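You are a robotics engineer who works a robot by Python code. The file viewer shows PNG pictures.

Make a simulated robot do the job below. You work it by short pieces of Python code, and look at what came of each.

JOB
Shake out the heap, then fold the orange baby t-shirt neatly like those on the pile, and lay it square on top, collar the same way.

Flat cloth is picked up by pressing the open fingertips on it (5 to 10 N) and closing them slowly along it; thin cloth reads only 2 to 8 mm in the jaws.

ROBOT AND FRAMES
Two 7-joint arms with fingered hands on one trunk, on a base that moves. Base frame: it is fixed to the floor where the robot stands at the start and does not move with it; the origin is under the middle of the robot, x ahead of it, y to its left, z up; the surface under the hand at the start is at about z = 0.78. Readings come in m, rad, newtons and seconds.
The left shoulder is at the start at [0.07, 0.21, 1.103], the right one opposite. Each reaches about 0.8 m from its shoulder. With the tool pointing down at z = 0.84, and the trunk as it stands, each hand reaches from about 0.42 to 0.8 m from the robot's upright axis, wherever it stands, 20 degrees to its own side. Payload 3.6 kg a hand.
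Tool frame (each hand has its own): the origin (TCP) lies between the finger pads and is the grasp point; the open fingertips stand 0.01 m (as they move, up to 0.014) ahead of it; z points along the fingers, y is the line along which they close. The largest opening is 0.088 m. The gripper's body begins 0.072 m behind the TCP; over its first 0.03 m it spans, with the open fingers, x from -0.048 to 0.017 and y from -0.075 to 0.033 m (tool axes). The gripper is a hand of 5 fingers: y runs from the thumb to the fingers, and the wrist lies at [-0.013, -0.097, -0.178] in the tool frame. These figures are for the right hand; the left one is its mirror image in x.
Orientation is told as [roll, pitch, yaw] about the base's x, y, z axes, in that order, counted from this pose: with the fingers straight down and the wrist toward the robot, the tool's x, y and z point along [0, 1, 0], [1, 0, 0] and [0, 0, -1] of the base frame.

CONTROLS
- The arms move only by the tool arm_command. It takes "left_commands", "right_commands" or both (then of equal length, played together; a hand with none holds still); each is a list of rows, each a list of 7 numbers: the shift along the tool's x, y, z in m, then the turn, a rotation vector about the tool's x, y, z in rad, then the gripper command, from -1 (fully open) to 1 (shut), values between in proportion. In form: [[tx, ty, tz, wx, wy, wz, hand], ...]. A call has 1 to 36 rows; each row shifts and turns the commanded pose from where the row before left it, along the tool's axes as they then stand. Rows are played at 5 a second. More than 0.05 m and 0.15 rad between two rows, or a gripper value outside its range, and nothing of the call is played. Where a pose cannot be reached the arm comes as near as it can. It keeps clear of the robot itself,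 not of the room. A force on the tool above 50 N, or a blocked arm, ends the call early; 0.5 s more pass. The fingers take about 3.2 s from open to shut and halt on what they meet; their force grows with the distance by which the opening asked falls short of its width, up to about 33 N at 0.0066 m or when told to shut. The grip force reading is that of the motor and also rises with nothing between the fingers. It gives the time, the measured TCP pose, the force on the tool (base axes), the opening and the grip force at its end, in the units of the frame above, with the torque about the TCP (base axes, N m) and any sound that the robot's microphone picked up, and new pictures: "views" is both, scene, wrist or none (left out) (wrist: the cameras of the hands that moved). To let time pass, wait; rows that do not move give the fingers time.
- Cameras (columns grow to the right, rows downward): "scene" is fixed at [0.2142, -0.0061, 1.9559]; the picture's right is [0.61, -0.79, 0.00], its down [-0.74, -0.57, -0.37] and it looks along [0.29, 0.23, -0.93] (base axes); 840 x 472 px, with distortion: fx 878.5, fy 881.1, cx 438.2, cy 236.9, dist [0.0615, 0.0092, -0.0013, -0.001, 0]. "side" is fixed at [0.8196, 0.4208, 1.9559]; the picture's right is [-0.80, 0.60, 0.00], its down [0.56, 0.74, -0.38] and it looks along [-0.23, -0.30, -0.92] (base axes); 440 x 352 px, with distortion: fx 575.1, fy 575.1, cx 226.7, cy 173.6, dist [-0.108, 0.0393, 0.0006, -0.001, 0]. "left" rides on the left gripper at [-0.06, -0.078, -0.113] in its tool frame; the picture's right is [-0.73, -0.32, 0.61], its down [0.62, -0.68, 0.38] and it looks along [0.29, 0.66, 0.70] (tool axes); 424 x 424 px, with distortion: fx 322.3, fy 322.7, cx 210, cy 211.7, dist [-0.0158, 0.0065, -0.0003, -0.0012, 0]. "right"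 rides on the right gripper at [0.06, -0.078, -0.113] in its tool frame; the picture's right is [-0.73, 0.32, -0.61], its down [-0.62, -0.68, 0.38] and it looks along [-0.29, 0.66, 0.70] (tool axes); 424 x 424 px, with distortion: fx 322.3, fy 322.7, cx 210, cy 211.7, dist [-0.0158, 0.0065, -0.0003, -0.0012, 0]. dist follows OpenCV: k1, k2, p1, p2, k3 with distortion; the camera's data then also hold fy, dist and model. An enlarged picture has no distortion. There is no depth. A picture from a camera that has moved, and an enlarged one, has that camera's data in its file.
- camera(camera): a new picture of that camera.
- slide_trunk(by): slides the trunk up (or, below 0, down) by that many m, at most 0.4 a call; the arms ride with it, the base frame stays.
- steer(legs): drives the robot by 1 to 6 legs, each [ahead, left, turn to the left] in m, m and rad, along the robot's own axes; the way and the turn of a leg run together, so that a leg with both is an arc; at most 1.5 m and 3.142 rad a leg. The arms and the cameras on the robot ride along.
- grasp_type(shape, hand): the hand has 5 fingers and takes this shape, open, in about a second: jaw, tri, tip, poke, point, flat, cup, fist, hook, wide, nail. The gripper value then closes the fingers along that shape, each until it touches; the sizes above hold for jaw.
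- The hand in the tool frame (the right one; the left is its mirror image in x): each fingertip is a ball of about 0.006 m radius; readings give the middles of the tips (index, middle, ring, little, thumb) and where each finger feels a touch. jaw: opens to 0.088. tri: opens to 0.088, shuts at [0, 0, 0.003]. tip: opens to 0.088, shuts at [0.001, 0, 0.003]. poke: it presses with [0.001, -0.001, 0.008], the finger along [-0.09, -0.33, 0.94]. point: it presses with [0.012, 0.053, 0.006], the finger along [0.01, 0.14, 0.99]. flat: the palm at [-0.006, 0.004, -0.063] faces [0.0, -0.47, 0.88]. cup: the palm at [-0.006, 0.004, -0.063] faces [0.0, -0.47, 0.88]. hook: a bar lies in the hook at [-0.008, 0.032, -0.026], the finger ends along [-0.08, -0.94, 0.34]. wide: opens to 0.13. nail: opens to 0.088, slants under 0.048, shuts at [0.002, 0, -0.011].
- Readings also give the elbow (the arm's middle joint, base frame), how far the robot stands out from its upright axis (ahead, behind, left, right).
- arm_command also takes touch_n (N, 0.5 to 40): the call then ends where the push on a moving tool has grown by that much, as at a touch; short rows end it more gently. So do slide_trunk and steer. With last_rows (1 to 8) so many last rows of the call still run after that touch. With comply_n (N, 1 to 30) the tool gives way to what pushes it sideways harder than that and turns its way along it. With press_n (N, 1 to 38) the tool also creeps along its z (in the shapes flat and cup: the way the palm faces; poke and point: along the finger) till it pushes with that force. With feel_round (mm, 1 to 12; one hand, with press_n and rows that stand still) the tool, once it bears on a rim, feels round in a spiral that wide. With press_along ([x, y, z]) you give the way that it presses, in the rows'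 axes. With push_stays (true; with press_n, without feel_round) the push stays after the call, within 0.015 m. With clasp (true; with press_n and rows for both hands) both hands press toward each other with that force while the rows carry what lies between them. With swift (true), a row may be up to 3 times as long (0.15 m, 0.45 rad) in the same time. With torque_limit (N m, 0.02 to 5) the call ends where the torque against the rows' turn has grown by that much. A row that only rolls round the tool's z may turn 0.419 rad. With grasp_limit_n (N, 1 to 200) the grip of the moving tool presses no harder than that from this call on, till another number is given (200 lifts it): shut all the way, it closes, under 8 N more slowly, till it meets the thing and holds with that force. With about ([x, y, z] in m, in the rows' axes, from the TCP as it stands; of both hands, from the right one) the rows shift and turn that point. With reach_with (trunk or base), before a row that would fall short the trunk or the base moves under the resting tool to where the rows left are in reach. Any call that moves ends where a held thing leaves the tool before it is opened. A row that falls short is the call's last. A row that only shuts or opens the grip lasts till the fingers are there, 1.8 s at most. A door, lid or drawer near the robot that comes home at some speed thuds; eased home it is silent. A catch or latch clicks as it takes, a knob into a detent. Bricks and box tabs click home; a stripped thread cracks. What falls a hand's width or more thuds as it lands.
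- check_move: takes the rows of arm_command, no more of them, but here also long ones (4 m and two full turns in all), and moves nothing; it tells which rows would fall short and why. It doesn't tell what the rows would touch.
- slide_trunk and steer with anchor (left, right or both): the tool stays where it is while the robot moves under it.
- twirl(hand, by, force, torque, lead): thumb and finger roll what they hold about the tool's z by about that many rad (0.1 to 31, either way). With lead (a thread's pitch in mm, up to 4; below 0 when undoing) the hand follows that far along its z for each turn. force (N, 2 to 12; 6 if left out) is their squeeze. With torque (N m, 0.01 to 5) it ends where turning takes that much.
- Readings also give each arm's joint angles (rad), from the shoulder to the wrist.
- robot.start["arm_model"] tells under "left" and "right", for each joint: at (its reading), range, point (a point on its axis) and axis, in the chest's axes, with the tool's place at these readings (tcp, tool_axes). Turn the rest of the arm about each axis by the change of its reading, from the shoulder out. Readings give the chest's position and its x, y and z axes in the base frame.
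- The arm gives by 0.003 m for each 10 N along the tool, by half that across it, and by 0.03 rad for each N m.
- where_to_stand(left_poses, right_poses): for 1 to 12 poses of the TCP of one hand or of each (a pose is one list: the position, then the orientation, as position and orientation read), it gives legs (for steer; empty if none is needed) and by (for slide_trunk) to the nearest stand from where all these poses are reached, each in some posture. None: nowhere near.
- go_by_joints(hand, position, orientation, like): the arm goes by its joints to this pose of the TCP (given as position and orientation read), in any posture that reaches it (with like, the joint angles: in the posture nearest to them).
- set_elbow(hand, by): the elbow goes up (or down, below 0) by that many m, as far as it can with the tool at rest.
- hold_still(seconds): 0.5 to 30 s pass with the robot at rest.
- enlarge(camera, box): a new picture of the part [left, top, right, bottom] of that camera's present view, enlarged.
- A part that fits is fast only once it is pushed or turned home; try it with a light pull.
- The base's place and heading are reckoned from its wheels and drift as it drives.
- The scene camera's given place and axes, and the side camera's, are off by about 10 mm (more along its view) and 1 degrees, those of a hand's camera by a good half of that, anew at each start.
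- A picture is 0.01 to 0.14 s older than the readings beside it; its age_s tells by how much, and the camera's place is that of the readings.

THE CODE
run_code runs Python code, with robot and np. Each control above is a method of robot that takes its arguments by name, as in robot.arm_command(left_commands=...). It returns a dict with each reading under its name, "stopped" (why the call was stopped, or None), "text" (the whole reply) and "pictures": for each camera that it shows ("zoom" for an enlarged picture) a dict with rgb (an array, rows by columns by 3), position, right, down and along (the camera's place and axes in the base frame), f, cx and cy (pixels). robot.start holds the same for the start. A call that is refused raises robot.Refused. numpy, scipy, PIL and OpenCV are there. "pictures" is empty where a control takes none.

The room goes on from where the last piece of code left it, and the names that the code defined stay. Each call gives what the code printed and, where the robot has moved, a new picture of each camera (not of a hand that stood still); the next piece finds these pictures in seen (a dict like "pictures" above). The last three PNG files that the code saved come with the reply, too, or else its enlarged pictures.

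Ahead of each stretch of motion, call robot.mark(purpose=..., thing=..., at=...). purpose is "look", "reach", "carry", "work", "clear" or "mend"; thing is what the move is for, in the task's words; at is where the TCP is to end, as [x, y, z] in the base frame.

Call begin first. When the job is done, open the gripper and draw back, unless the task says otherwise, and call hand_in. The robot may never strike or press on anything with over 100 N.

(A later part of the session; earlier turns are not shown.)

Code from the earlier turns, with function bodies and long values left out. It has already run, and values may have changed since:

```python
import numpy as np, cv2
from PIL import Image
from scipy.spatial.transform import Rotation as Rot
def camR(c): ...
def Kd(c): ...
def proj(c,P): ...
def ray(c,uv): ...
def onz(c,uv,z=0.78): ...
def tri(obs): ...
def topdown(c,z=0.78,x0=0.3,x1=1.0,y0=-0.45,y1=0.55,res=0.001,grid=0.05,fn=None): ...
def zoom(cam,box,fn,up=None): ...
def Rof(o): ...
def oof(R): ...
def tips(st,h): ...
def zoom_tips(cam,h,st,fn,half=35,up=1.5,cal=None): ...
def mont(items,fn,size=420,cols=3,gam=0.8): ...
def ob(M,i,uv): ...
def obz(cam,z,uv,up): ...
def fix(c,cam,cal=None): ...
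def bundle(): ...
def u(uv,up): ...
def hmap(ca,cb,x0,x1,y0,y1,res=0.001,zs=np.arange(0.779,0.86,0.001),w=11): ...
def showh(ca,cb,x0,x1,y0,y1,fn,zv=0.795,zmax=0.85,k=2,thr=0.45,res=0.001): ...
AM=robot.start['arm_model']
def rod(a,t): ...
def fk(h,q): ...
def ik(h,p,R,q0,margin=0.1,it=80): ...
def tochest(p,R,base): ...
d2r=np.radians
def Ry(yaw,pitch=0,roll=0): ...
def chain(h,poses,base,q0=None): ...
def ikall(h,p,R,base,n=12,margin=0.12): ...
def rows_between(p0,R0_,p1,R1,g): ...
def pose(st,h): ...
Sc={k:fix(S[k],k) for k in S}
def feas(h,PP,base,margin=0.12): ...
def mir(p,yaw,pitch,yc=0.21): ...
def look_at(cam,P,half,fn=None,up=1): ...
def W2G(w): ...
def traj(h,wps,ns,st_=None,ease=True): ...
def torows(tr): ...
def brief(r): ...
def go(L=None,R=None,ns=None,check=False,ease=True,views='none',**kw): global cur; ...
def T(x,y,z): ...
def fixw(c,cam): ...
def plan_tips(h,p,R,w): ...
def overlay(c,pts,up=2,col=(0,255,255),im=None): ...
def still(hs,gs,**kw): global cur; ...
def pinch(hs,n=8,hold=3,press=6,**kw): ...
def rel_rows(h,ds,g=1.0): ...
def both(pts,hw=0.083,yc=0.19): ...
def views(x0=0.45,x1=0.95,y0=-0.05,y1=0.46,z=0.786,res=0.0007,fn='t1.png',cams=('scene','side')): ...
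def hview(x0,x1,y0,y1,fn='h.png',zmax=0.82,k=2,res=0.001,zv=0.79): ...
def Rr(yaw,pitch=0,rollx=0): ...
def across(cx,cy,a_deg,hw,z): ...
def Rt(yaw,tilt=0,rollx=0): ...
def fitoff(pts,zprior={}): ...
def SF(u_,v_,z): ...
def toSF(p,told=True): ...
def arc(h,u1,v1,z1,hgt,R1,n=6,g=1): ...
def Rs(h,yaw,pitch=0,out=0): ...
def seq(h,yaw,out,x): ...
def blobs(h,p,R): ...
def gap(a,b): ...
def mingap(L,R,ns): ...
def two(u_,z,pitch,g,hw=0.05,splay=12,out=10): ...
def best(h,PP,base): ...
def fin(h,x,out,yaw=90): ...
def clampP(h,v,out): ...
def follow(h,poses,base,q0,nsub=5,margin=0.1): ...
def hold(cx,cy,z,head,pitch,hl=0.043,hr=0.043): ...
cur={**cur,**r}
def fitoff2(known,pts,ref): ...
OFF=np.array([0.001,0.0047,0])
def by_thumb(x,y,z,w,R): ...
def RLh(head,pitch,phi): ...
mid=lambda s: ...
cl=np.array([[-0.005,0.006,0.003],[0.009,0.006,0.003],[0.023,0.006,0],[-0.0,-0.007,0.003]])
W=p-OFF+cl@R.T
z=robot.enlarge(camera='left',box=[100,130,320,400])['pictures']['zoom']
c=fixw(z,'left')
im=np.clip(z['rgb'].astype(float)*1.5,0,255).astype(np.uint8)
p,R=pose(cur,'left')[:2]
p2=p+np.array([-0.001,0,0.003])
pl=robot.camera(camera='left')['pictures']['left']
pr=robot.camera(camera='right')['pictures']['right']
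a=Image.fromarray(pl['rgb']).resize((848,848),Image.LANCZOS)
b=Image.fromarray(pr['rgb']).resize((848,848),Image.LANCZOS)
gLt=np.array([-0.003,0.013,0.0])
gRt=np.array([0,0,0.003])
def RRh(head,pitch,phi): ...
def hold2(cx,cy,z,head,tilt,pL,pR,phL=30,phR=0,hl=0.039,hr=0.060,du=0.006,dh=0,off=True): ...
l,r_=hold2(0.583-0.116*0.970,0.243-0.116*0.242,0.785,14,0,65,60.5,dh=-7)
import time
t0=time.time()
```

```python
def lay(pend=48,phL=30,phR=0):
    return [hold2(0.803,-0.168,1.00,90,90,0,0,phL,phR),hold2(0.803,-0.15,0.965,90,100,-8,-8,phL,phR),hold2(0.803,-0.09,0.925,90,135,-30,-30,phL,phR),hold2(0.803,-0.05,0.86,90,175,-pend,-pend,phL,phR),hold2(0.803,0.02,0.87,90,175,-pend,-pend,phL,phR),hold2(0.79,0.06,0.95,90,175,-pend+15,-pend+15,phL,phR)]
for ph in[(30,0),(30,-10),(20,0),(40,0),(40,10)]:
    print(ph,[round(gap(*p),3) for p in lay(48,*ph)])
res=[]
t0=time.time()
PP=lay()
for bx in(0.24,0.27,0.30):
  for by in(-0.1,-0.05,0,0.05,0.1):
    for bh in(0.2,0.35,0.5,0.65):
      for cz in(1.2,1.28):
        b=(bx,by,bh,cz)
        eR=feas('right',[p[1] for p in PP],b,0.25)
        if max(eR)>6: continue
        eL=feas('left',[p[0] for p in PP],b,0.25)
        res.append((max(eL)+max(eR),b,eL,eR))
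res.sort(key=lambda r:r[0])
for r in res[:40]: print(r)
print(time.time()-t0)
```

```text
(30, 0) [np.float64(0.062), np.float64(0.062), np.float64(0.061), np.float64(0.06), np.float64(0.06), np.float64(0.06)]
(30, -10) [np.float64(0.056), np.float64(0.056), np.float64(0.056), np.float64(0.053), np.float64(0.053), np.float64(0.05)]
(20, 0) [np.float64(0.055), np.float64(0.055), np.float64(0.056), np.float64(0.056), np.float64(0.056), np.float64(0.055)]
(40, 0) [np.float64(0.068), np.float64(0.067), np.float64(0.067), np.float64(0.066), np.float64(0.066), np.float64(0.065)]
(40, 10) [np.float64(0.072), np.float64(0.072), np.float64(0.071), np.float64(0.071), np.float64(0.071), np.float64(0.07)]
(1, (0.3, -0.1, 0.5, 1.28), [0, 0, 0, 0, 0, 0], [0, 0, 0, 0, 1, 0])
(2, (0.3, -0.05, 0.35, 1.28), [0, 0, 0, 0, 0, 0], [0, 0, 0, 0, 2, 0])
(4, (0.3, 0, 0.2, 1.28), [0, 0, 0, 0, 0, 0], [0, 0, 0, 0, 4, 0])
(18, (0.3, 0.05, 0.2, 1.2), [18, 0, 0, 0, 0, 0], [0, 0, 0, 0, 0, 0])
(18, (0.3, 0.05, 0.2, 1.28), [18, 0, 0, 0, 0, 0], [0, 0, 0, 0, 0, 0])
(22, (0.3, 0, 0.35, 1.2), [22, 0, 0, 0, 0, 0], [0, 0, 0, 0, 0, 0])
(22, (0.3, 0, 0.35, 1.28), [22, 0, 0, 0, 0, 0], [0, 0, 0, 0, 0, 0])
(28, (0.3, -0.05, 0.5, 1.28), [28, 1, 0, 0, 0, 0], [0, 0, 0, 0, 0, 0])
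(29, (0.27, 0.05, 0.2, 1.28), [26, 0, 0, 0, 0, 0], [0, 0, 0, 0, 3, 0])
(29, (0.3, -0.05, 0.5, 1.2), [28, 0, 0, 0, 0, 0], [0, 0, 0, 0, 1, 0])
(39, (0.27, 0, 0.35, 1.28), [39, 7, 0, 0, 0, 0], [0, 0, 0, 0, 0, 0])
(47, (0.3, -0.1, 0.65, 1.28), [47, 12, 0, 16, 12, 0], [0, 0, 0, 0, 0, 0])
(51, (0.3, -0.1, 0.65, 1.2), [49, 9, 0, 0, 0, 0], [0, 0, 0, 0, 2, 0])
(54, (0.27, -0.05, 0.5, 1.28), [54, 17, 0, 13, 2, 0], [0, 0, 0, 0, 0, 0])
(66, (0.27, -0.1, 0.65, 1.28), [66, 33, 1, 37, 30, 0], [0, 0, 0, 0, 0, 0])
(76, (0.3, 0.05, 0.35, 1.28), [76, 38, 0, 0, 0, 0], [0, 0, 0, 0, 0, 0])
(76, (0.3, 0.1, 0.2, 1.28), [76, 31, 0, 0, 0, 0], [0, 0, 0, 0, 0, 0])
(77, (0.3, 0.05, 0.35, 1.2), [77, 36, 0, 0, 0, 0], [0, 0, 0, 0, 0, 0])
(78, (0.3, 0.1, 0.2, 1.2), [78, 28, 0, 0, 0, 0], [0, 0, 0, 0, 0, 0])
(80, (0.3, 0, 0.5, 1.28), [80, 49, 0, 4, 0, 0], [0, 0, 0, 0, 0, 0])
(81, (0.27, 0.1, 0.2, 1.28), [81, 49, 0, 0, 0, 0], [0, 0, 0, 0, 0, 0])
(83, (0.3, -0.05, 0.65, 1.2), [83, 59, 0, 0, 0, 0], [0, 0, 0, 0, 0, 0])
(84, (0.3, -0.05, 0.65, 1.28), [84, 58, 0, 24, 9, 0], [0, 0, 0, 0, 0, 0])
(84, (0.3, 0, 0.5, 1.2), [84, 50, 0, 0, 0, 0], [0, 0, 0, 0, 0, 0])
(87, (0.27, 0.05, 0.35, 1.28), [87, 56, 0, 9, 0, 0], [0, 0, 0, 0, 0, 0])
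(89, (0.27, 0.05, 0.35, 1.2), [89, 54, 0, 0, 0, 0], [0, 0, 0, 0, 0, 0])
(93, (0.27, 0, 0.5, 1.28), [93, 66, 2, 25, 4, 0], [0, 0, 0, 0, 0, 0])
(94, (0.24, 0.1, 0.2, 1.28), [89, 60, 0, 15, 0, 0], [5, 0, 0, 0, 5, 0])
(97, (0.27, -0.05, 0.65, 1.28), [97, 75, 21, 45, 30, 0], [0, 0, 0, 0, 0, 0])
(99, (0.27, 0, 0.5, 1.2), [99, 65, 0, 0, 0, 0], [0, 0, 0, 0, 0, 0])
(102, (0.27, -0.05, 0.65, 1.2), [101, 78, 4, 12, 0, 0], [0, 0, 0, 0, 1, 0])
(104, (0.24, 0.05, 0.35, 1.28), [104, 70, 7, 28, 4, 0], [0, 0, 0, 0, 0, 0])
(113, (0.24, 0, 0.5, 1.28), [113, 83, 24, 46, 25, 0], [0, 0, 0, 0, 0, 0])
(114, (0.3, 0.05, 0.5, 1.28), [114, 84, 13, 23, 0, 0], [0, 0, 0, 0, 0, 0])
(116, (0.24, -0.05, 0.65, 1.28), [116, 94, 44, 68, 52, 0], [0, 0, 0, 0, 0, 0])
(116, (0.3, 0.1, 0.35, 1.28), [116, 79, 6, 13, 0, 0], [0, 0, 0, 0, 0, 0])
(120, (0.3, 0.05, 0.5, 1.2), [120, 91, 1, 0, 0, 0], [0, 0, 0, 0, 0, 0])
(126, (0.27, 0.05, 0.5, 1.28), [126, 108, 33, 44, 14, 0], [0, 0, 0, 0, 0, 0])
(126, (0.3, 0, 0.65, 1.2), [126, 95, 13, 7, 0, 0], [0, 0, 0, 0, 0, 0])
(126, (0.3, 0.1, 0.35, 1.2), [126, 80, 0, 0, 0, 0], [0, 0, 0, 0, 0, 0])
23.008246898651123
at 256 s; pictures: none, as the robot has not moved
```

```python
bnow=(0.0677,0.0995,0.166,1.2417)
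qL=cur['left_joint angles']; qR=cur['right_joint angles']
def peel(hend=85,cx=0.62,cy=0.15,z=1.03):
    return [hold2(0.495,0.221,0.82,14,15,55,52,dh=-6),hold2(0.54,0.225,0.89,16,60,30,30,dh=-3),hold2(0.585,0.205,0.97,35,90,5,5),hold2(0.61,0.175,1.01,60,90,-5,-5),hold2(cx,cy,z,hend,90,-12,-12)]
P0=(pose(cur,'left')[:2],pose(cur,'right')[:2])
PA=[P0]+peel()
oL,q1=follow('left',[p[0] for p in PA],bnow,qL); oR,q2=follow('right',[p[1] for p in PA],bnow,qR)
for a,b,p in zip(oL,oR,PA[1:]): print(a,b,round(gap(*p),3))
def lay(pend=48,phL=30,phR=0):
    return [hold2(0.803,-0.165,1.00,90,90,-15,-15,phL,phR),hold2(0.803,-0.15,0.965,90,100,-20,-20,phL,phR),hold2(0.803,-0.09,0.925,90,135,-35,-35,phL,phR),hold2(0.803,-0.05,0.86,90,175,-pend,-pend,phL,phR),hold2(0.803,0.02,0.87,90,175,-pend,-pend,phL,phR),hold2(0.79,0.06,0.95,90,175,-pend+15,-pend+15,phL,phR)]
def carry(P,b0,b1):
    out=[]
    for p,R in P:
        pc,Rc=tochest(p,R,b0); Rb=Rot.from_euler('z',b1[2]).as_matrix(); out.append((Rb@pc+[b1[0],b1[1],b1[3]],Rb@Rc))
    return tuple(out)
for b in [(0.28,0.03,0.22,1.2417),(0.29,0.02,0.25,1.2417),(0.29,0.04,0.2,1.2417),(0.30,0.02,0.25,1.28)]:
    PB=[carry(PA[-1],bnow,b)]+lay()
    print(b,np.round(PB[0][0][0],3),np.round(PB[0][1][0],3))
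    oL,_=follow('left',[p[0] for p in PB],b,q1,margin=0.12); oR,_=follow('right',[p[1] for p in PB],b,q2,margin=0.12)
    for a,bb in zip(oL,oR): print('  ',a,bb)
print(AM['left']['rg'].round(2).tolist()); print(AM['right']['rg'].round(2).tolist())
```

```text
(0, [1.4, 0.7, -2.3, 1.9, 0.8, -0.5, -1.9]) (0, [-0.1, 0.2, -0.9, 1.6, -1.6, -1.0, 1.8]) 0.062
(0, [1.5, 0.6, -2.0, 1.6, 2.0, -0.9, -2.6]) (0, [0.1, 0.1, -0.7, 1.9, -0.6, -1.0, 0.8]) 0.061
(0, [1.4, 0.5, -1.7, 1.3, 2.3, -1.2, -2.4]) (0, [0.8, 0.4, -0.9, 1.8, 0.6, -1.3, 0.6]) 0.062
(0, [1.4, 0.6, -1.6, 1.5, 2.2, -0.9, -1.9]) (0, [1.2, 0.4, -1.1, 1.4, 1.2, -1.3, -0.1]) 0.063
(0, [1.5, 0.7, -1.7, 1.8, 1.9, -0.5, -1.1]) (0, [1.5, 0.3, -1.4, 1.0, 1.6, -1.3, -0.7]) 0.063
(0.28, 0.03, 0.22, 1.2417) [0.794 0.129 1.023] [0.89  0.114 1.039]
   (0, [1.3, -0.1, -1.7, 1.5, 0.8, -0.5, -0.1]) (0, [1.5, 1.0, -1.5, 1.4, 1.8, -1.3, -1.0])
   (0, [1.2, -0.0, -1.6, 1.5, 0.8, -0.4, -0.1]) (0, [1.5, 0.9, -1.7, 1.4, 1.8, -1.2, -0.9])
   (0, [1.0, 0.2, -1.7, 1.4, 0.8, 0.0, -0.1]) (0, [1.5, 0.6, -1.8, 1.3, 1.6, -1.2, -0.7])
   (0, [0.9, 0.2, -1.8, 1.1, 0.7, 0.6, -0.0]) (0, [1.4, 0.3, -2.0, 1.0, 1.6, -1.3, -0.6])
   (0, [1.0, 0.3, -1.8, 1.2, 0.6, 0.6, 0.1]) (0, [1.4, 0.1, -2.0, 0.7, 1.7, -1.3, -0.6])
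   (0, [1.3, 0.6, -1.9, 1.7, 0.6, 0.2, 0.2]) (0, [1.6, 0.2, -1.9, 1.1, 1.8, -1.2, -0.5])
(0.29, 0.02, 0.25, 1.2417) [0.8   0.135 1.023] [0.897 0.122 1.039]
   (0, [1.3, -0.1, -1.7, 1.5, 0.8, -0.5, -0.0]) (0, [1.4, 1.1, -1.5, 1.5, 1.8, -1.3, -0.9])
   (0, [1.1, 0.0, -1.6, 1.5, 0.7, -0.4, -0.1]) (0, [1.4, 1.0, -1.6, 1.5, 1.7, -1.2, -0.8])
   (0, [1.0, 0.2, -1.7, 1.5, 0.8, 0.0, -0.1]) (0, [1.5, 0.7, -1.8, 1.4, 1.6, -1.3, -0.6])
   (0, [0.9, 0.2, -1.8, 1.1, 0.7, 0.6, -0.0]) (0, [1.4, 0.4, -1.9, 1.1, 1.5, -1.3, -0.5])
   (0, [1.0, 0.4, -1.8, 1.3, 0.6, 0.6, 0.1]) (0, [1.4, 0.1, -2.0, 0.8, 1.6, -1.3, -0.6])
   (0, [1.3, 0.6, -1.9, 1.7, 0.6, 0.2, 0.2]) (0, [1.6, 0.3, -1.9, 1.2, 1.7, -1.2, -0.5])
(0.29, 0.04, 0.2, 1.2417) [0.805 0.129 1.023] [0.901 0.111 1.039]
   (0, [1.3, -0.1, -1.6, 1.5, 0.8, -0.5, 0.0]) (0, [1.5, 1.0, -1.5, 1.5, 1.8, -1.3, -1.0])
   (0, [1.1, 0.0, -1.6, 1.5, 0.7, -0.4, -0.0]) (0, [1.5, 0.9, -1.7, 1.5, 1.8, -1.2, -0.9])
   (0, [1.0, 0.2, -1.6, 1.5, 0.6, -0.0, -0.1]) (0, [1.5, 0.6, -1.8, 1.4, 1.6, -1.2, -0.7])
   (0, [0.8, 0.2, -1.7, 1.2, 0.6, 0.5, -0.0]) (0, [1.4, 0.3, -2.0, 1.1, 1.5, -1.3, -0.6])
   (0, [0.9, 0.4, -1.7, 1.3, 0.5, 0.6, 0.1]) (0, [1.4, 0.1, -2.0, 0.8, 1.6, -1.3, -0.6])
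   (0, [1.2, 0.6, -1.8, 1.8, 0.5, 0.1, 0.2]) (0, [1.6, 0.3, -1.9, 1.2, 1.7, -1.2, -0.5])
(0.3, 0.02, 0.25, 1.28) [0.81  0.135 1.061] [0.907 0.122 1.077]
   (0, [1.2, -0.1, -1.7, 1.5, 0.7, -0.5, -0.1]) (0, [1.3, 1.1, -1.5, 1.6, 1.8, -1.2, -0.9])
   (0, [1.0, 0.0, -1.6, 1.5, 0.7, -0.4, -0.1]) (0, [1.3, 1.0, -1.6, 1.5, 1.7, -1.2, -0.8])
   (0, [1.0, 0.2, -1.7, 1.4, 0.7, 0.1, -0.2]) (0, [1.4, 0.7, -1.7, 1.4, 1.5, -1.2, -0.6])
   (0, [0.8, 0.1, -1.8, 1.0, 0.6, 0.7, -0.0]) (0, [1.3, 0.3, -1.9, 1.0, 1.4, -1.2, -0.5])
   (0, [0.9, 0.3, -1.8, 1.1, 0.5, 0.7, 0.1]) (0, [1.3, 0.1, -1.9, 0.8, 1.5, -1.3, -0.6])
   (0, [1.2, 0.6, -1.9, 1.7, 0.5, 0.2, 0.1]) (0, [1.5, 0.3, -1.8, 1.2, 1.6, -1.2, -0.4])
[[-1.15, 2.97], [-0.4, 2.57], [-2.57, 2.57], [0.03, 2.51], [-2.86, 2.86], [-1.41, 1.41], [-3.0, 3.0]]
[[-1.15, 2.97], [-0.4, 2.57], [-2.57, 2.57], [0.03, 2.51], [-2.86, 2.86], [-1.41, 1.41], [-3.0, 3.0]]
at 256 s; pictures: none, as the robot has not moved
```

```python
PA=[hold2(0.477,0.215,0.82,14,17,56,52,dh=-6),hold2(0.515,0.22,0.885,15,55,30,28,dh=-3),hold2(0.565,0.21,0.96,26,90,5,5),hold2(0.58,0.175,1.0,52,90,-4,-4),hold2(0.585,0.125,1.02,84,90,-10,-10)]
L=[(p[0][0],p[0][1],1) for p in PA]; Rr=[(p[1][0],p[1][1],1) for p in PA]
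go(L=L,R=Rr,ns=[5,7,8,7,7],check=True); print(mingap(L,Rr,[5,7,8,7,7]))
d=[np.linalg.norm(a[0]+a[1]@gLt-b[0]-b[1]@gRt) for a,b in zip(traj('left',L,[5,7,8,7,7]),traj('right',Rr,[5,7,8,7,7]))]; print(np.round(d,3))
```

```text
left max step [0.012 0.096]
right max step [0.014 0.096]
left hand would fall short: row 34 (row 34: the arm would meet the other arm; short by 0.004 m and 0.035 rad; another posture of the arm reaches the last pose; with reach_with the robot looks for a place from which the rows are in reach)
right hand would fall short: row 18, 19, 20, 21, 22, 23, 24, 25, 26, 27, 28, 29, 30, 31, 32, 33 (row 18: the arm would meet the robot's body; short by 0.007 m and 0.035 rad; another posture of the arm reaches the last pose; with reach_with the robot looks for a place from which the rows are in reach)
left fingertips at the last pose, as now bent (base frame): [[0.547, 0.126, 1.012], [0.559, 0.13, 1.016], [0.57, 0.132, 1.026], [0.576, 0.134, 1.042], [0.547, 0.143, 1.016]]
right fingertips at the last pose, as now bent (base frame): [[0.643, 0.131, 1.021], [0.658, 0.129, 1.021], [0.671, 0.12, 1.027], [0.684, 0.121, 1.037], [0.646, 0.117, 1.026]]
0.06
[0.099 0.099 0.099 0.099 0.099 0.1   0.1   0.1   0.1   0.1   0.1   0.1
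 0.1   0.1   0.1   0.099 0.099 0.099 0.099 0.099 0.1   0.101 0.101 0.101
 0.101 0.101 0.1   0.1   0.099 0.098 0.097 0.097 0.098 0.099 0.1  ]
at 256 s; pictures: scene, side
```

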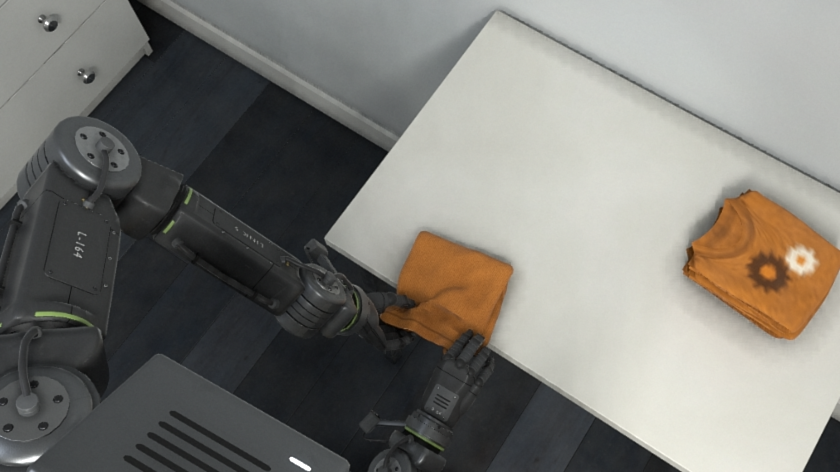

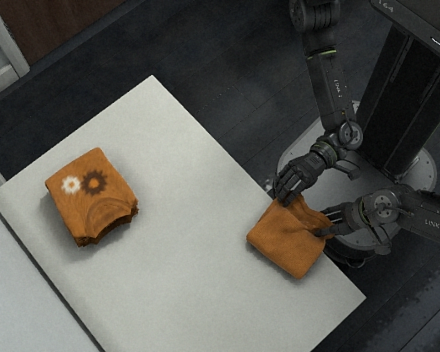

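```python
def chk(PA,ns,gl=1,gr=1):
    L=[(p[0][0],p[0][1],gl) for p in PA]; Rr=[(p[1][0],p[1][1],gr) for p in PA]
    a={h+'_commands':torows(traj(h,w,ns)) for h,w in(('left',L),('right',Rr))}
    t=robot.check_move(**a)['text']; print('\n'.join(l for l in t.split('\n') if 'fingertips' not in l)); print('gap',mingap(L,Rr,ns)); return L,Rr
ns=[5,7,8,7,7]
V={}
V[1]=[hold2(0.477,0.215,0.82,14,17,56,52,dh=-6),hold2(0.525,0.21,0.885,15,55,32,32,dh=-3),hold2(0.585,0.17,0.96,26,90,12,12),hold2(0.605,0.11,1.0,52,90,0,0),hold2(0.60,0.06,1.02,84,90,-10,-10)]
V[2]=[hold2(0.477,0.215,0.82,14,17,56,52,dh=-6),hold2(0.525,0.21,0.885,15,55,35,38,dh=-3),hold2(0.575,0.15,0.96,30,90,15,20),hold2(0.59,0.08,1.0,58,90,3,5),hold2(0.59,0.04,1.02,84,90,-10,-10)]
V[3]=[hold2(0.477,0.215,0.82,14,17,56,52,dh=-6),hold2(0.525,0.21,0.885,15,55,35,38,dh=-3),hold2(0.60,0.19,0.96,30,90,15,20),hold2(0.63,0.14,1.0,58,90,3,5),hold2(0.63,0.10,1.02,84,90,-10,-10)]
for k in V: print(k); chk(V[k],ns)
```

```text
1
every row is in reach
gap 0.058
2
every row is in reach
gap 0.06
3
every row is in reach
gap 0.06
at 256 s; pictures: scene, side
```

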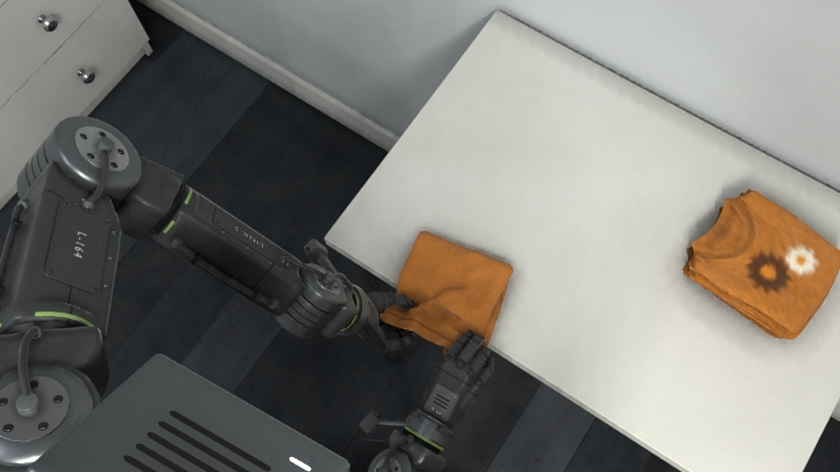

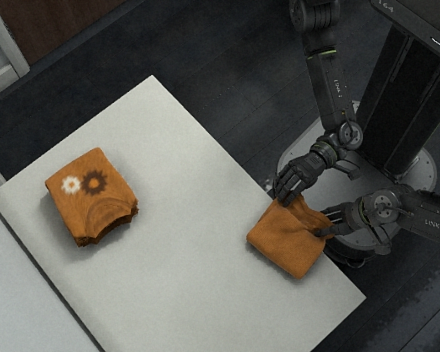

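```python
L,Rr=chk(V[2][:3],[5,7,9])
robot.mark(purpose='carry',thing='orange baby t-shirt',at=[float(v) for v in L[-1][0]])
r=go(L=L,R=Rr,ns=[5,7,9])
pl=robot.camera(camera='left')['pictures']['left']; pr=robot.camera(camera='right')['pictures']['right']
a=Image.fromarray(pl['rgb']).resize((848,848),Image.LANCZOS); b=Image.fromarray(pr['rgb']).resize((848,848),Image.LANCZOS)
Image.fromarray(np.clip(np.hstack([np.array(a),np.array(b)])*1.2,0,255).astype(np.uint8)).save('hands.png')
def both(P,half=0.13,fn='b.png',size=700):
    ims=[];cs=[]
    for cam in('scene','side'):
        c=Sc[cam]; H,W=c['rgb'].shape[:2]; uv=proj(c,[P])[0]; s=half*c['f']/np.linalg.norm(np.array(P)-c['position'])
        b=[int(max(0,uv[0]-s)),int(max(0,uv[1]-s)),int(min(W,uv[0]+s)),int(min(H,uv[1]+s))]
        z=fix(robot.enlarge(camera=cam,box=b)['pictures']['zoom'],cam); cs.append(z)
        im=Image.fromarray(z['rgb']); k=size/im.height; ims.append(np.array(im.resize((int(im.width*k),size),Image.LANCZOS)))
    Image.fromarray(np.hstack(ims)).save(fn); return cs
cs=both([0.575,0.15,0.92])
```

```text
every row is in reach
gap 0.061
t 261.4 stopped None
left [0.568, 0.1925, 0.958] [30.2, 15.0, -149.9] F [0.3, -1.0, -0.8] w 0.015 gf 32.9 q [1.59, 0.44, -1.93, 1.47, 2.24, -0.96, -2.31] el [0.367, 0.472, 1.238]
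right [0.6068, 0.1016, 0.9671] [0.2, -19.8, 29.8] F [-1.0, 1.5, 0.6] w 0.0 gf 33.0 q [0.42, 0.53, -0.65, 2.07, 0.26, -1.12, 0.53] el [0.324, -0.213, 1.002]
  | left joints allow a turn about the tool's z of: [2.793, -2.443]
  | right joints allow a turn about the tool's z of: [0.524, -4.014]
at 261 s; pictures: scene, right, left, side, hands.png
```

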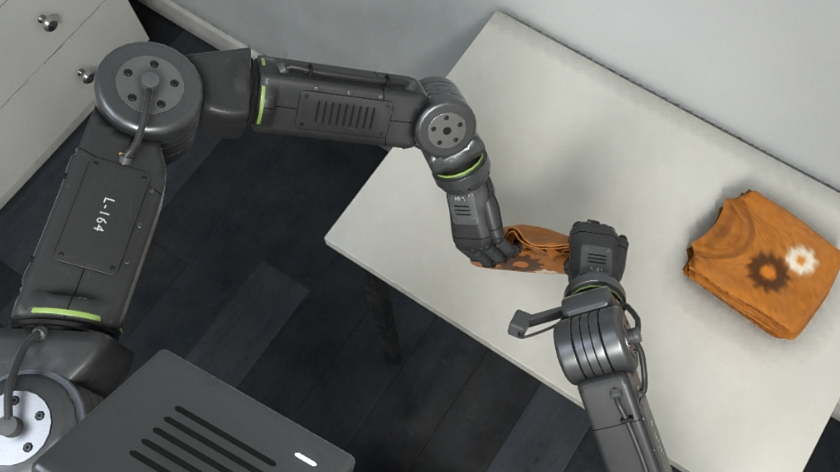

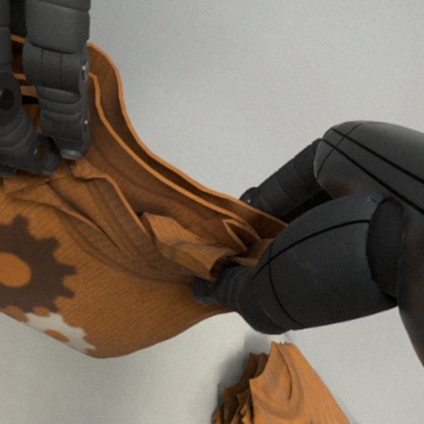

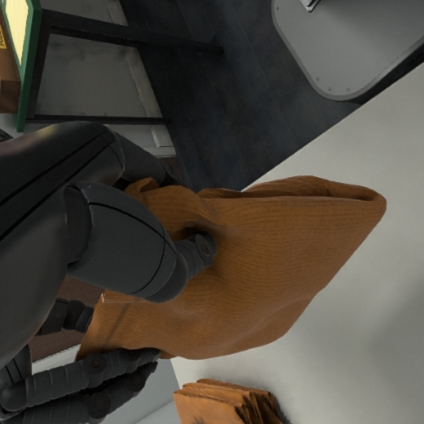

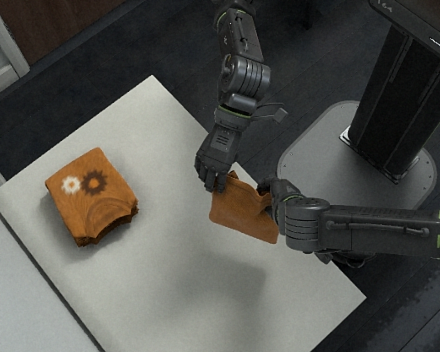

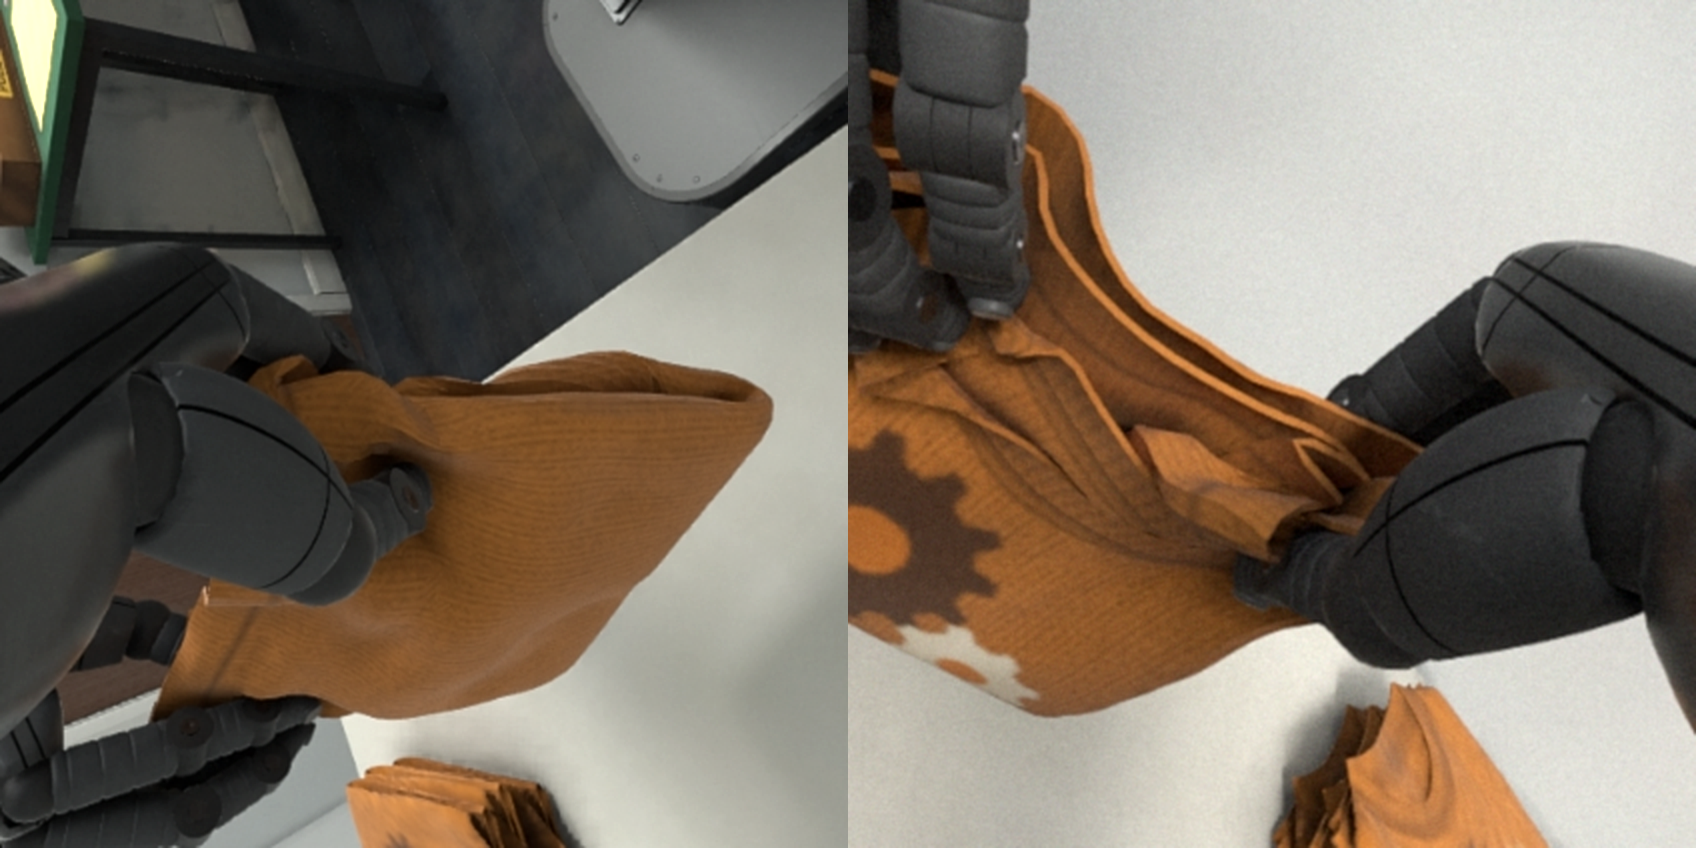

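```python
PB=[hold2(0.59,0.07,1.0,58,90,2,4),hold2(0.59,0.0,1.02,86,90,-12,-12)]
L,Rr=chk(PB,[7,8])
b=(0.28,0.03,0.22,1.2417)
Pc=carry(PB[-1],bnow,b); print(np.round(Pc[0][0],3),np.round(Pc[1][0],3))
```

```text
every row is in reach
gap 0.06
[ 0.771 -0.023  1.013] [ 0.868 -0.037  1.029]
at 261 s; pictures: scene, side
```

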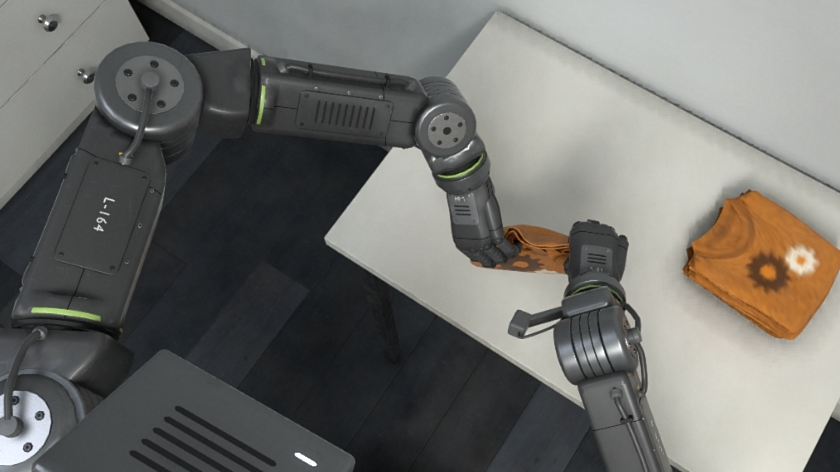

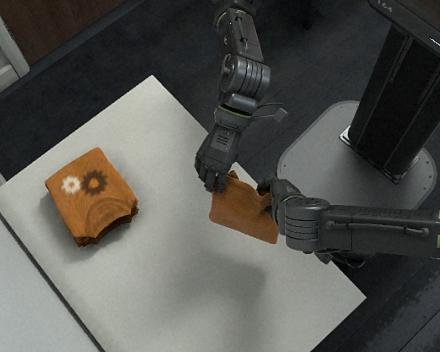

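```python
zs=fix(robot.enlarge(camera='side',box=[185,150,305,260])['pictures']['zoom'],'side')
zl=fixw(robot.enlarge(camera='left',box=[150,130,410,390])['pictures']['zoom'],'left')
zr=fixw(robot.enlarge(camera='right',box=[0,130,260,390])['pictures']['zoom'],'right')
zc=fix(robot.enlarge(camera='scene',box=[450,195,610,300])['pictures']['zoom'],'scene')
print([z['rgb'].shape for z in(zs,zl,zr,zc)])
```

```text
[(351, 440, 3), (424, 424, 3), (424, 424, 3), (475, 840, 3)]
at 261 s; pictures: 554_zoom.png, 555_zoom.png, 556_zoom.png
```

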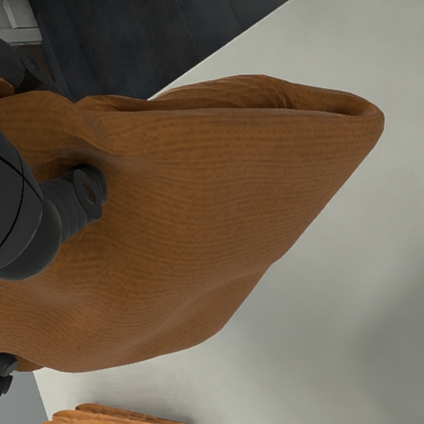

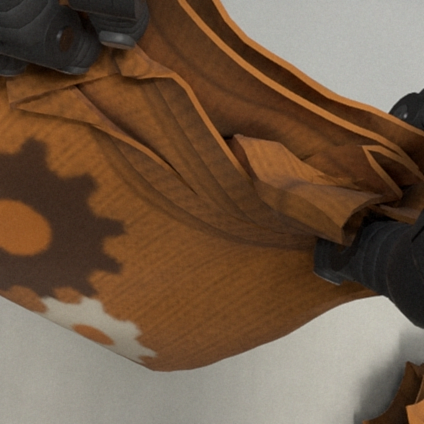

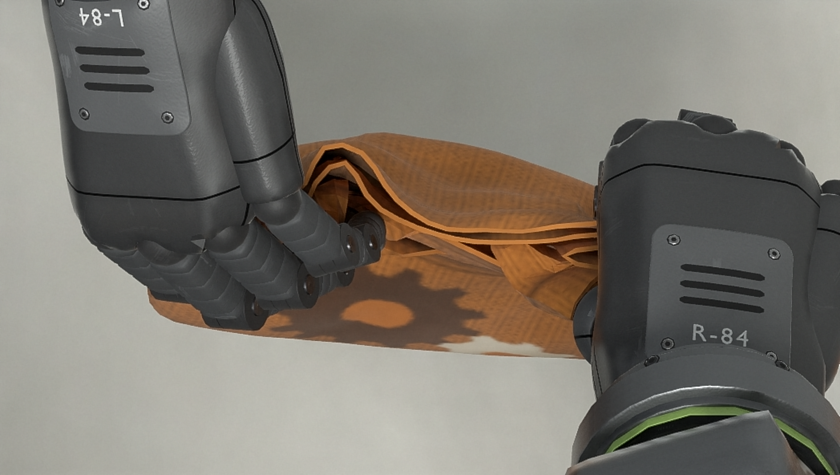

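```python
def planeview(c,C,head,w0=0,half=0.1,z0=-0.16,z1=0.06,res=0.0005):
    a=d2r(head); v=np.array([-np.sin(a),np.cos(a),0]); n=np.array([np.cos(a),np.sin(a),0])
    vs=np.arange(half,-half,-res); zs_=np.arange(z1,z0,-res)
    P=np.array(C)+w0*n+vs[None,:,None]*v+zs_[:,None,None]*np.array([0,0,1.])
    uv=proj(c,P.reshape(-1,3)).reshape(len(zs_),len(vs),2).astype(np.float32)
    im=cv2.remap(c['rgb'],uv[...,0],uv[...,1],cv2.INTER_LINEAR)
    im=(255*(im/255.)**0.8).astype(np.uint8); ov=im.copy()
    for t in np.arange(-0.08,0.081,0.02):
        q=int(round((half-t)/res)); cv2.line(ov,(q,0),(q,im.shape[0]),(0,120,255),1)
    for t in np.arange(-0.14,0.05,0.02):
        q=int(round((z1-t)/res)); cv2.line(ov,(0,q),(im.shape[1],q),(0,120,255),1)
    im=cv2.addWeighted(im,0.7,ov,0.3,0)
    for t in np.arange(-0.08,0.081,0.04): cv2.putText(im,'%d'%round(t*1000),(int((half-t)/res),12),0,0.4,(255,0,0),1)
    for t in np.arange(-0.12,0.05,0.04): cv2.putText(im,'%d'%round(t*1000),(2,int((z1-t)/res)),0,0.4,(255,0,0),1)
    return im
pl=fixw(robot.camera(camera='left')['pictures']['left'],'left'); pr=fixw(robot.camera(camera='right')['pictures']['right'],'right')
C=[0.575,0.15,0.96]
Image.fromarray(np.vstack([np.hstack([planeview(c,C,30,w) for c in(zs,pl,pr,zc)]) for w in(-0.005,0.01)])).save('pv.png')
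Image.fromarray(zs['rgb']).resize((880,702),Image.LANCZOS).save('zs.png')
```

```text
at 261 s; pictures: pv.png, zs.png
```

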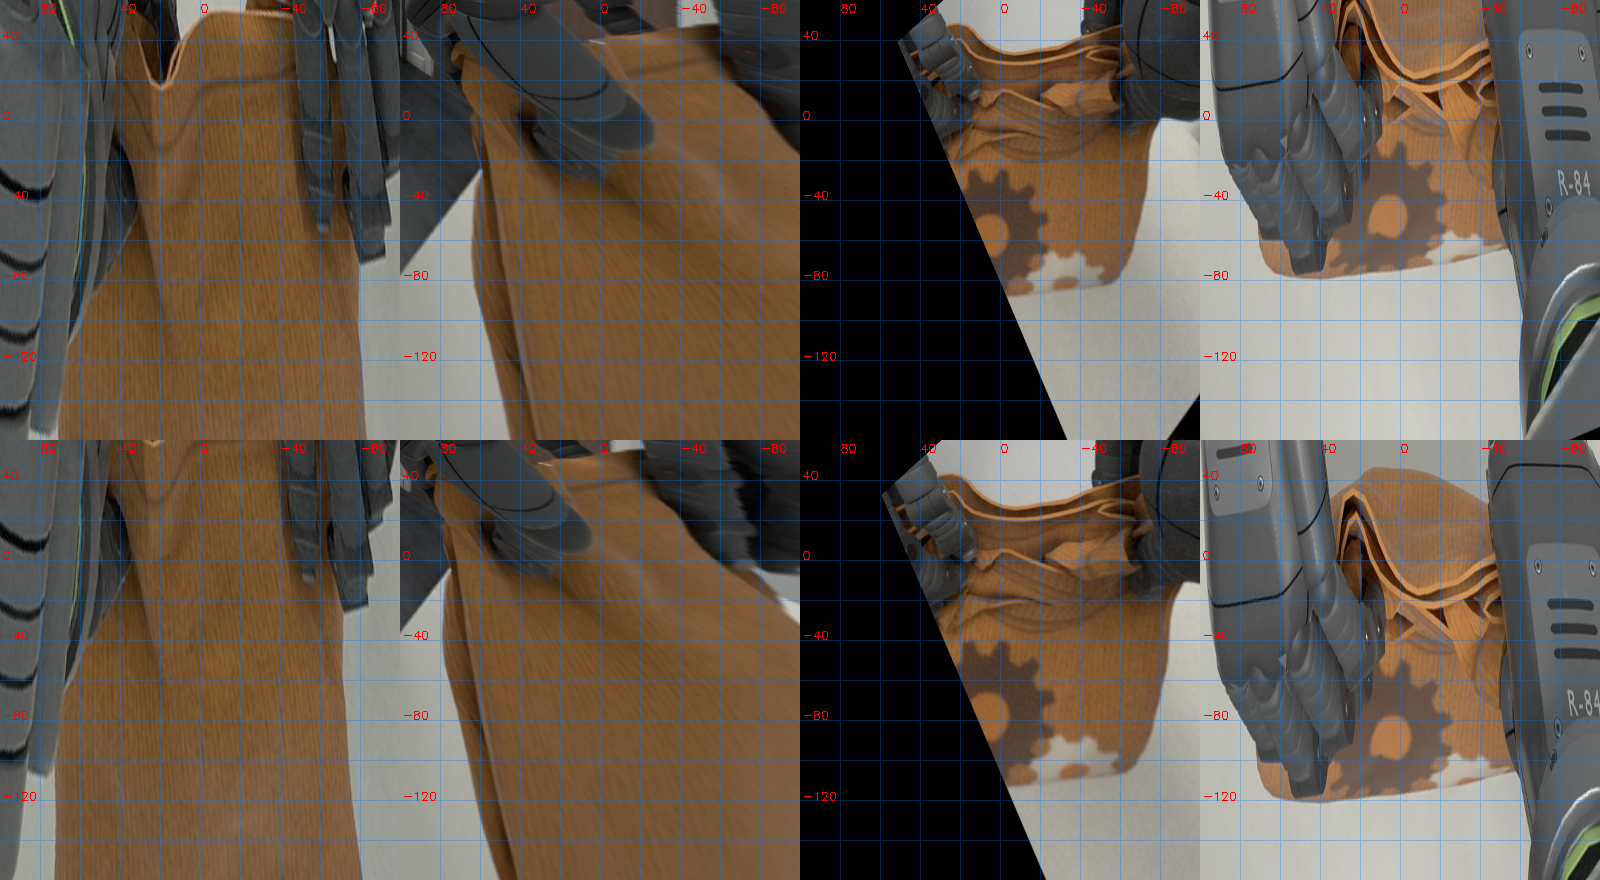

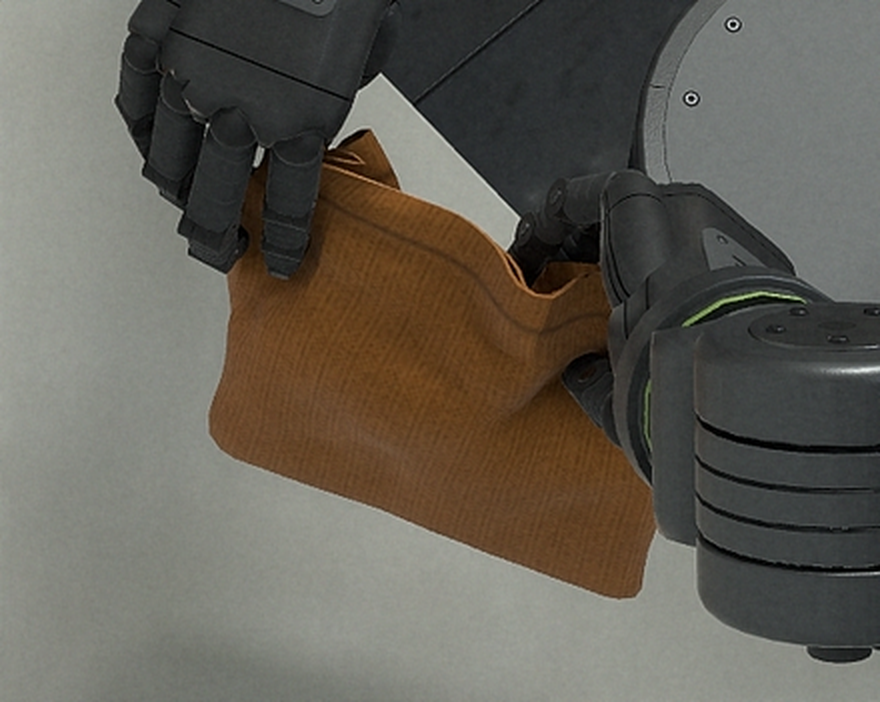

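```python
a=d2r(30); v=np.array([-np.sin(a),np.cos(a),0]); n=np.array([np.cos(a),np.sin(a),0])
for nm,o in(('L',[(zs,(317,296)),(zl,(383,120))]),('R',[(zs,(107,222)),(zl,(220,333))]),('R2',[(zl,(220,333)),(zr,(160,370))]),('bf',[(zr,(20,227)),(zc,(377,313))])):
    p,e=tri(o); d=p-C; print(nm,np.round(p,4),e,'v,n,z',np.round([d@v,d@n,d[2]],4))
robot.mark(purpose='carry',thing='orange baby t-shirt',at=[float(v) for v in L[-1][0]])
r=go(L=L,R=Rr,ns=[7,8])
print(cur['robot x, y, heading'],cur['chest position'],cur['stands out'])
```

```text
L [0.569  0.233  0.8698] [np.float64(0.0008), np.float64(0.0008)] v,n,z [ 0.0749  0.0362 -0.0902]
R [0.643  0.1144 0.8581] [np.float64(0.0019), np.float64(0.0019)] v,n,z [-0.0649  0.0411 -0.1019]
R2 [0.6449 0.0969 0.8322] [np.float64(0.0095), np.float64(0.0095)] v,n,z [-0.0809  0.034  -0.1278]
bf [0.5733 0.1553 0.8953] [np.float64(0.0005), np.float64(0.0005)] v,n,z [ 0.0054  0.0012 -0.0647]
t 265.7 stopped None
left [0.5562, 0.0205, 1.0122] [30.0, -11.9, -93.9] F [0.5, -0.2, -0.9] w 0.0144 gf 32.9 q [1.97, 0.03, -2.33, 1.76, 2.46, 0.2, -1.08] el [0.389, 0.353, 1.343]
right [0.6514, 0.0006, 1.0288] [0.2, 12.1, 86.1] F [-0.3, 0.0, 0.8] w 0.0 gf 33.1 q [1.32, 0.76, -1.24, 1.44, 1.65, -1.37, -0.7] el [0.436, -0.246, 1.192]
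  | left joints allow a turn about the tool's z of: [2.618, -0.524]
  | right joints allow a turn about the tool's z of: [2.443, -0.524]
[0.0645, 0.099, 0.166] [0.071, 0.098, 1.242] [0.62, 0.27, 0.28, 0.48]
at 266 s; pictures: scene, right, left, side
```

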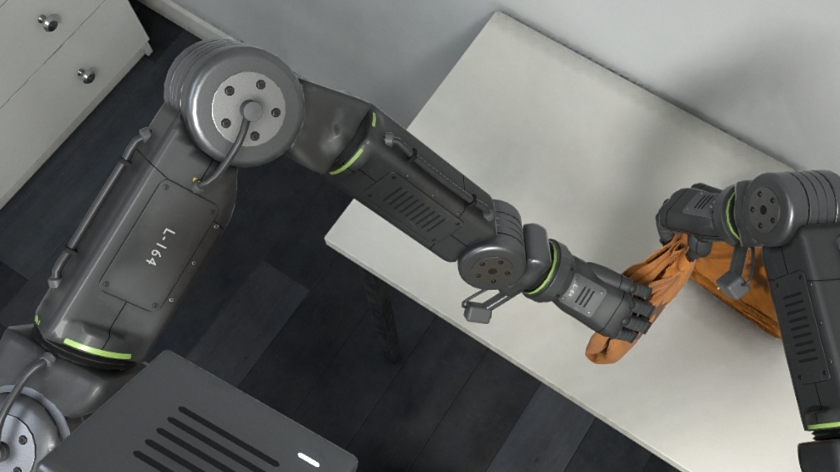

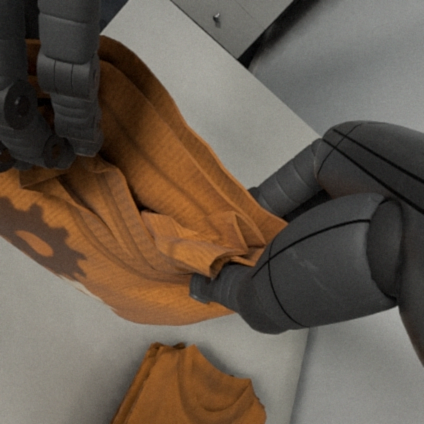

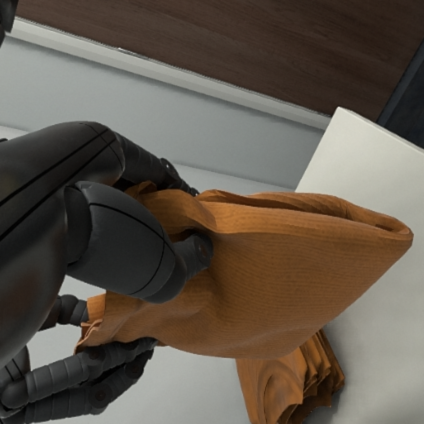

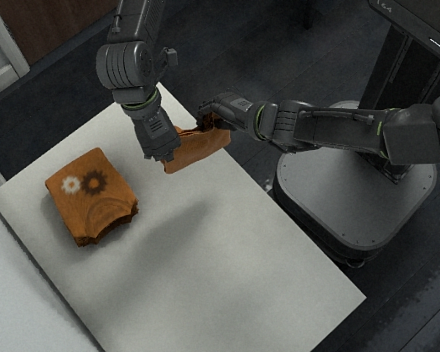

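```python
b=(0.283,0.025,0.22,1.242)
bn=(0.068,0.0985,0.166,1.242)
P0=(pose(cur,'left')[:2],pose(cur,'right')[:2]); Pc=carry(P0,bn,b)
PB=[Pc]+lay()
oL,_=follow('left',[p[0] for p in PB],b,cur['left_joint angles'],margin=0.1); oR,_=follow('right',[p[1] for p in PB],b,cur['right_joint angles'],margin=0.1)
for a_,bb in zip(oL,oR): print('  ',a_,bb)
print(np.round(Pc[0][0],3),np.round(Pc[1][0],3))
x0,y0,h0=cur['robot x, y, heading']; d=np.array([0.28-x0,0.025-y0]); hm=(h0+0.22)/2
leg=[float(d@[np.cos(hm),np.sin(hm)]),float(d@[-np.sin(hm),np.cos(hm)]),0.22-h0]; print(leg)
if max(o[0] for o in oL+oR)<3:
    robot.mark(purpose='carry',thing='orange baby t-shirt',at=[float(v) for v in Pc[0][0]])
    r=robot.steer(legs=[leg]); cur={**cur,**r}; brief(r); print(r['stopped'],cur['robot x, y, heading'],cur['chest position'])
```

```text
(0, [1.9, -0.3, -2.3, 1.5, 2.7, 0.3, -1.2]) (0, [1.4, 1.0, -1.5, 1.5, 1.8, -1.3, -1.0])
   (0, [1.7, -0.2, -2.3, 1.5, 2.5, 0.3, -1.1]) (0, [1.5, 0.9, -1.6, 1.4, 1.8, -1.2, -0.9])
   (0, [1.2, 0.2, -1.9, 1.5, 1.5, 0.2, -0.7]) (0, [1.5, 0.6, -1.8, 1.3, 1.6, -1.3, -0.6])
   (0, [1.1, 0.1, -2.1, 1.1, 1.1, 0.7, -0.2]) (0, [1.4, 0.3, -2.0, 1.0, 1.5, -1.3, -0.6])
   (0, [1.1, 0.3, -2.0, 1.2, 0.9, 0.7, -0.1]) (0, [1.4, 0.1, -2.0, 0.7, 1.6, -1.3, -0.6])
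   (0, [1.3, 0.6, -2.0, 1.7, 0.9, 0.2, -0.1]) (0, [1.6, 0.2, -1.9, 1.1, 1.7, -1.2, -0.5])
[ 0.775 -0.027  1.012] [ 0.871 -0.041  1.029]
[0.1973053633259376, -0.11395983328708315, 0.05399999999999999]
t 268.4 stopped None
left [0.7759, -0.027, 1.0131] [30.0, -11.9, -90.8] F [0.5, -0.1, -0.5] w 0.0144 gf 32.7 q [1.97, 0.03, -2.33, 1.76, 2.46, 0.2, -1.08] el [0.592, 0.296, 1.344]
right [0.8721, -0.0413, 1.0296] [0.1, 12.1, 89.2] F [-0.2, -0.4, 0.9] w 0.0 gf 33.4 q [1.32, 0.76, -1.24, 1.45, 1.65, -1.37, -0.7] el [0.671, -0.3, 1.193]
None [0.2832, 0.0256, 0.219] [0.2874, 0.0236, 1.242]
at 268 s; pictures: scene, right, left, side
```

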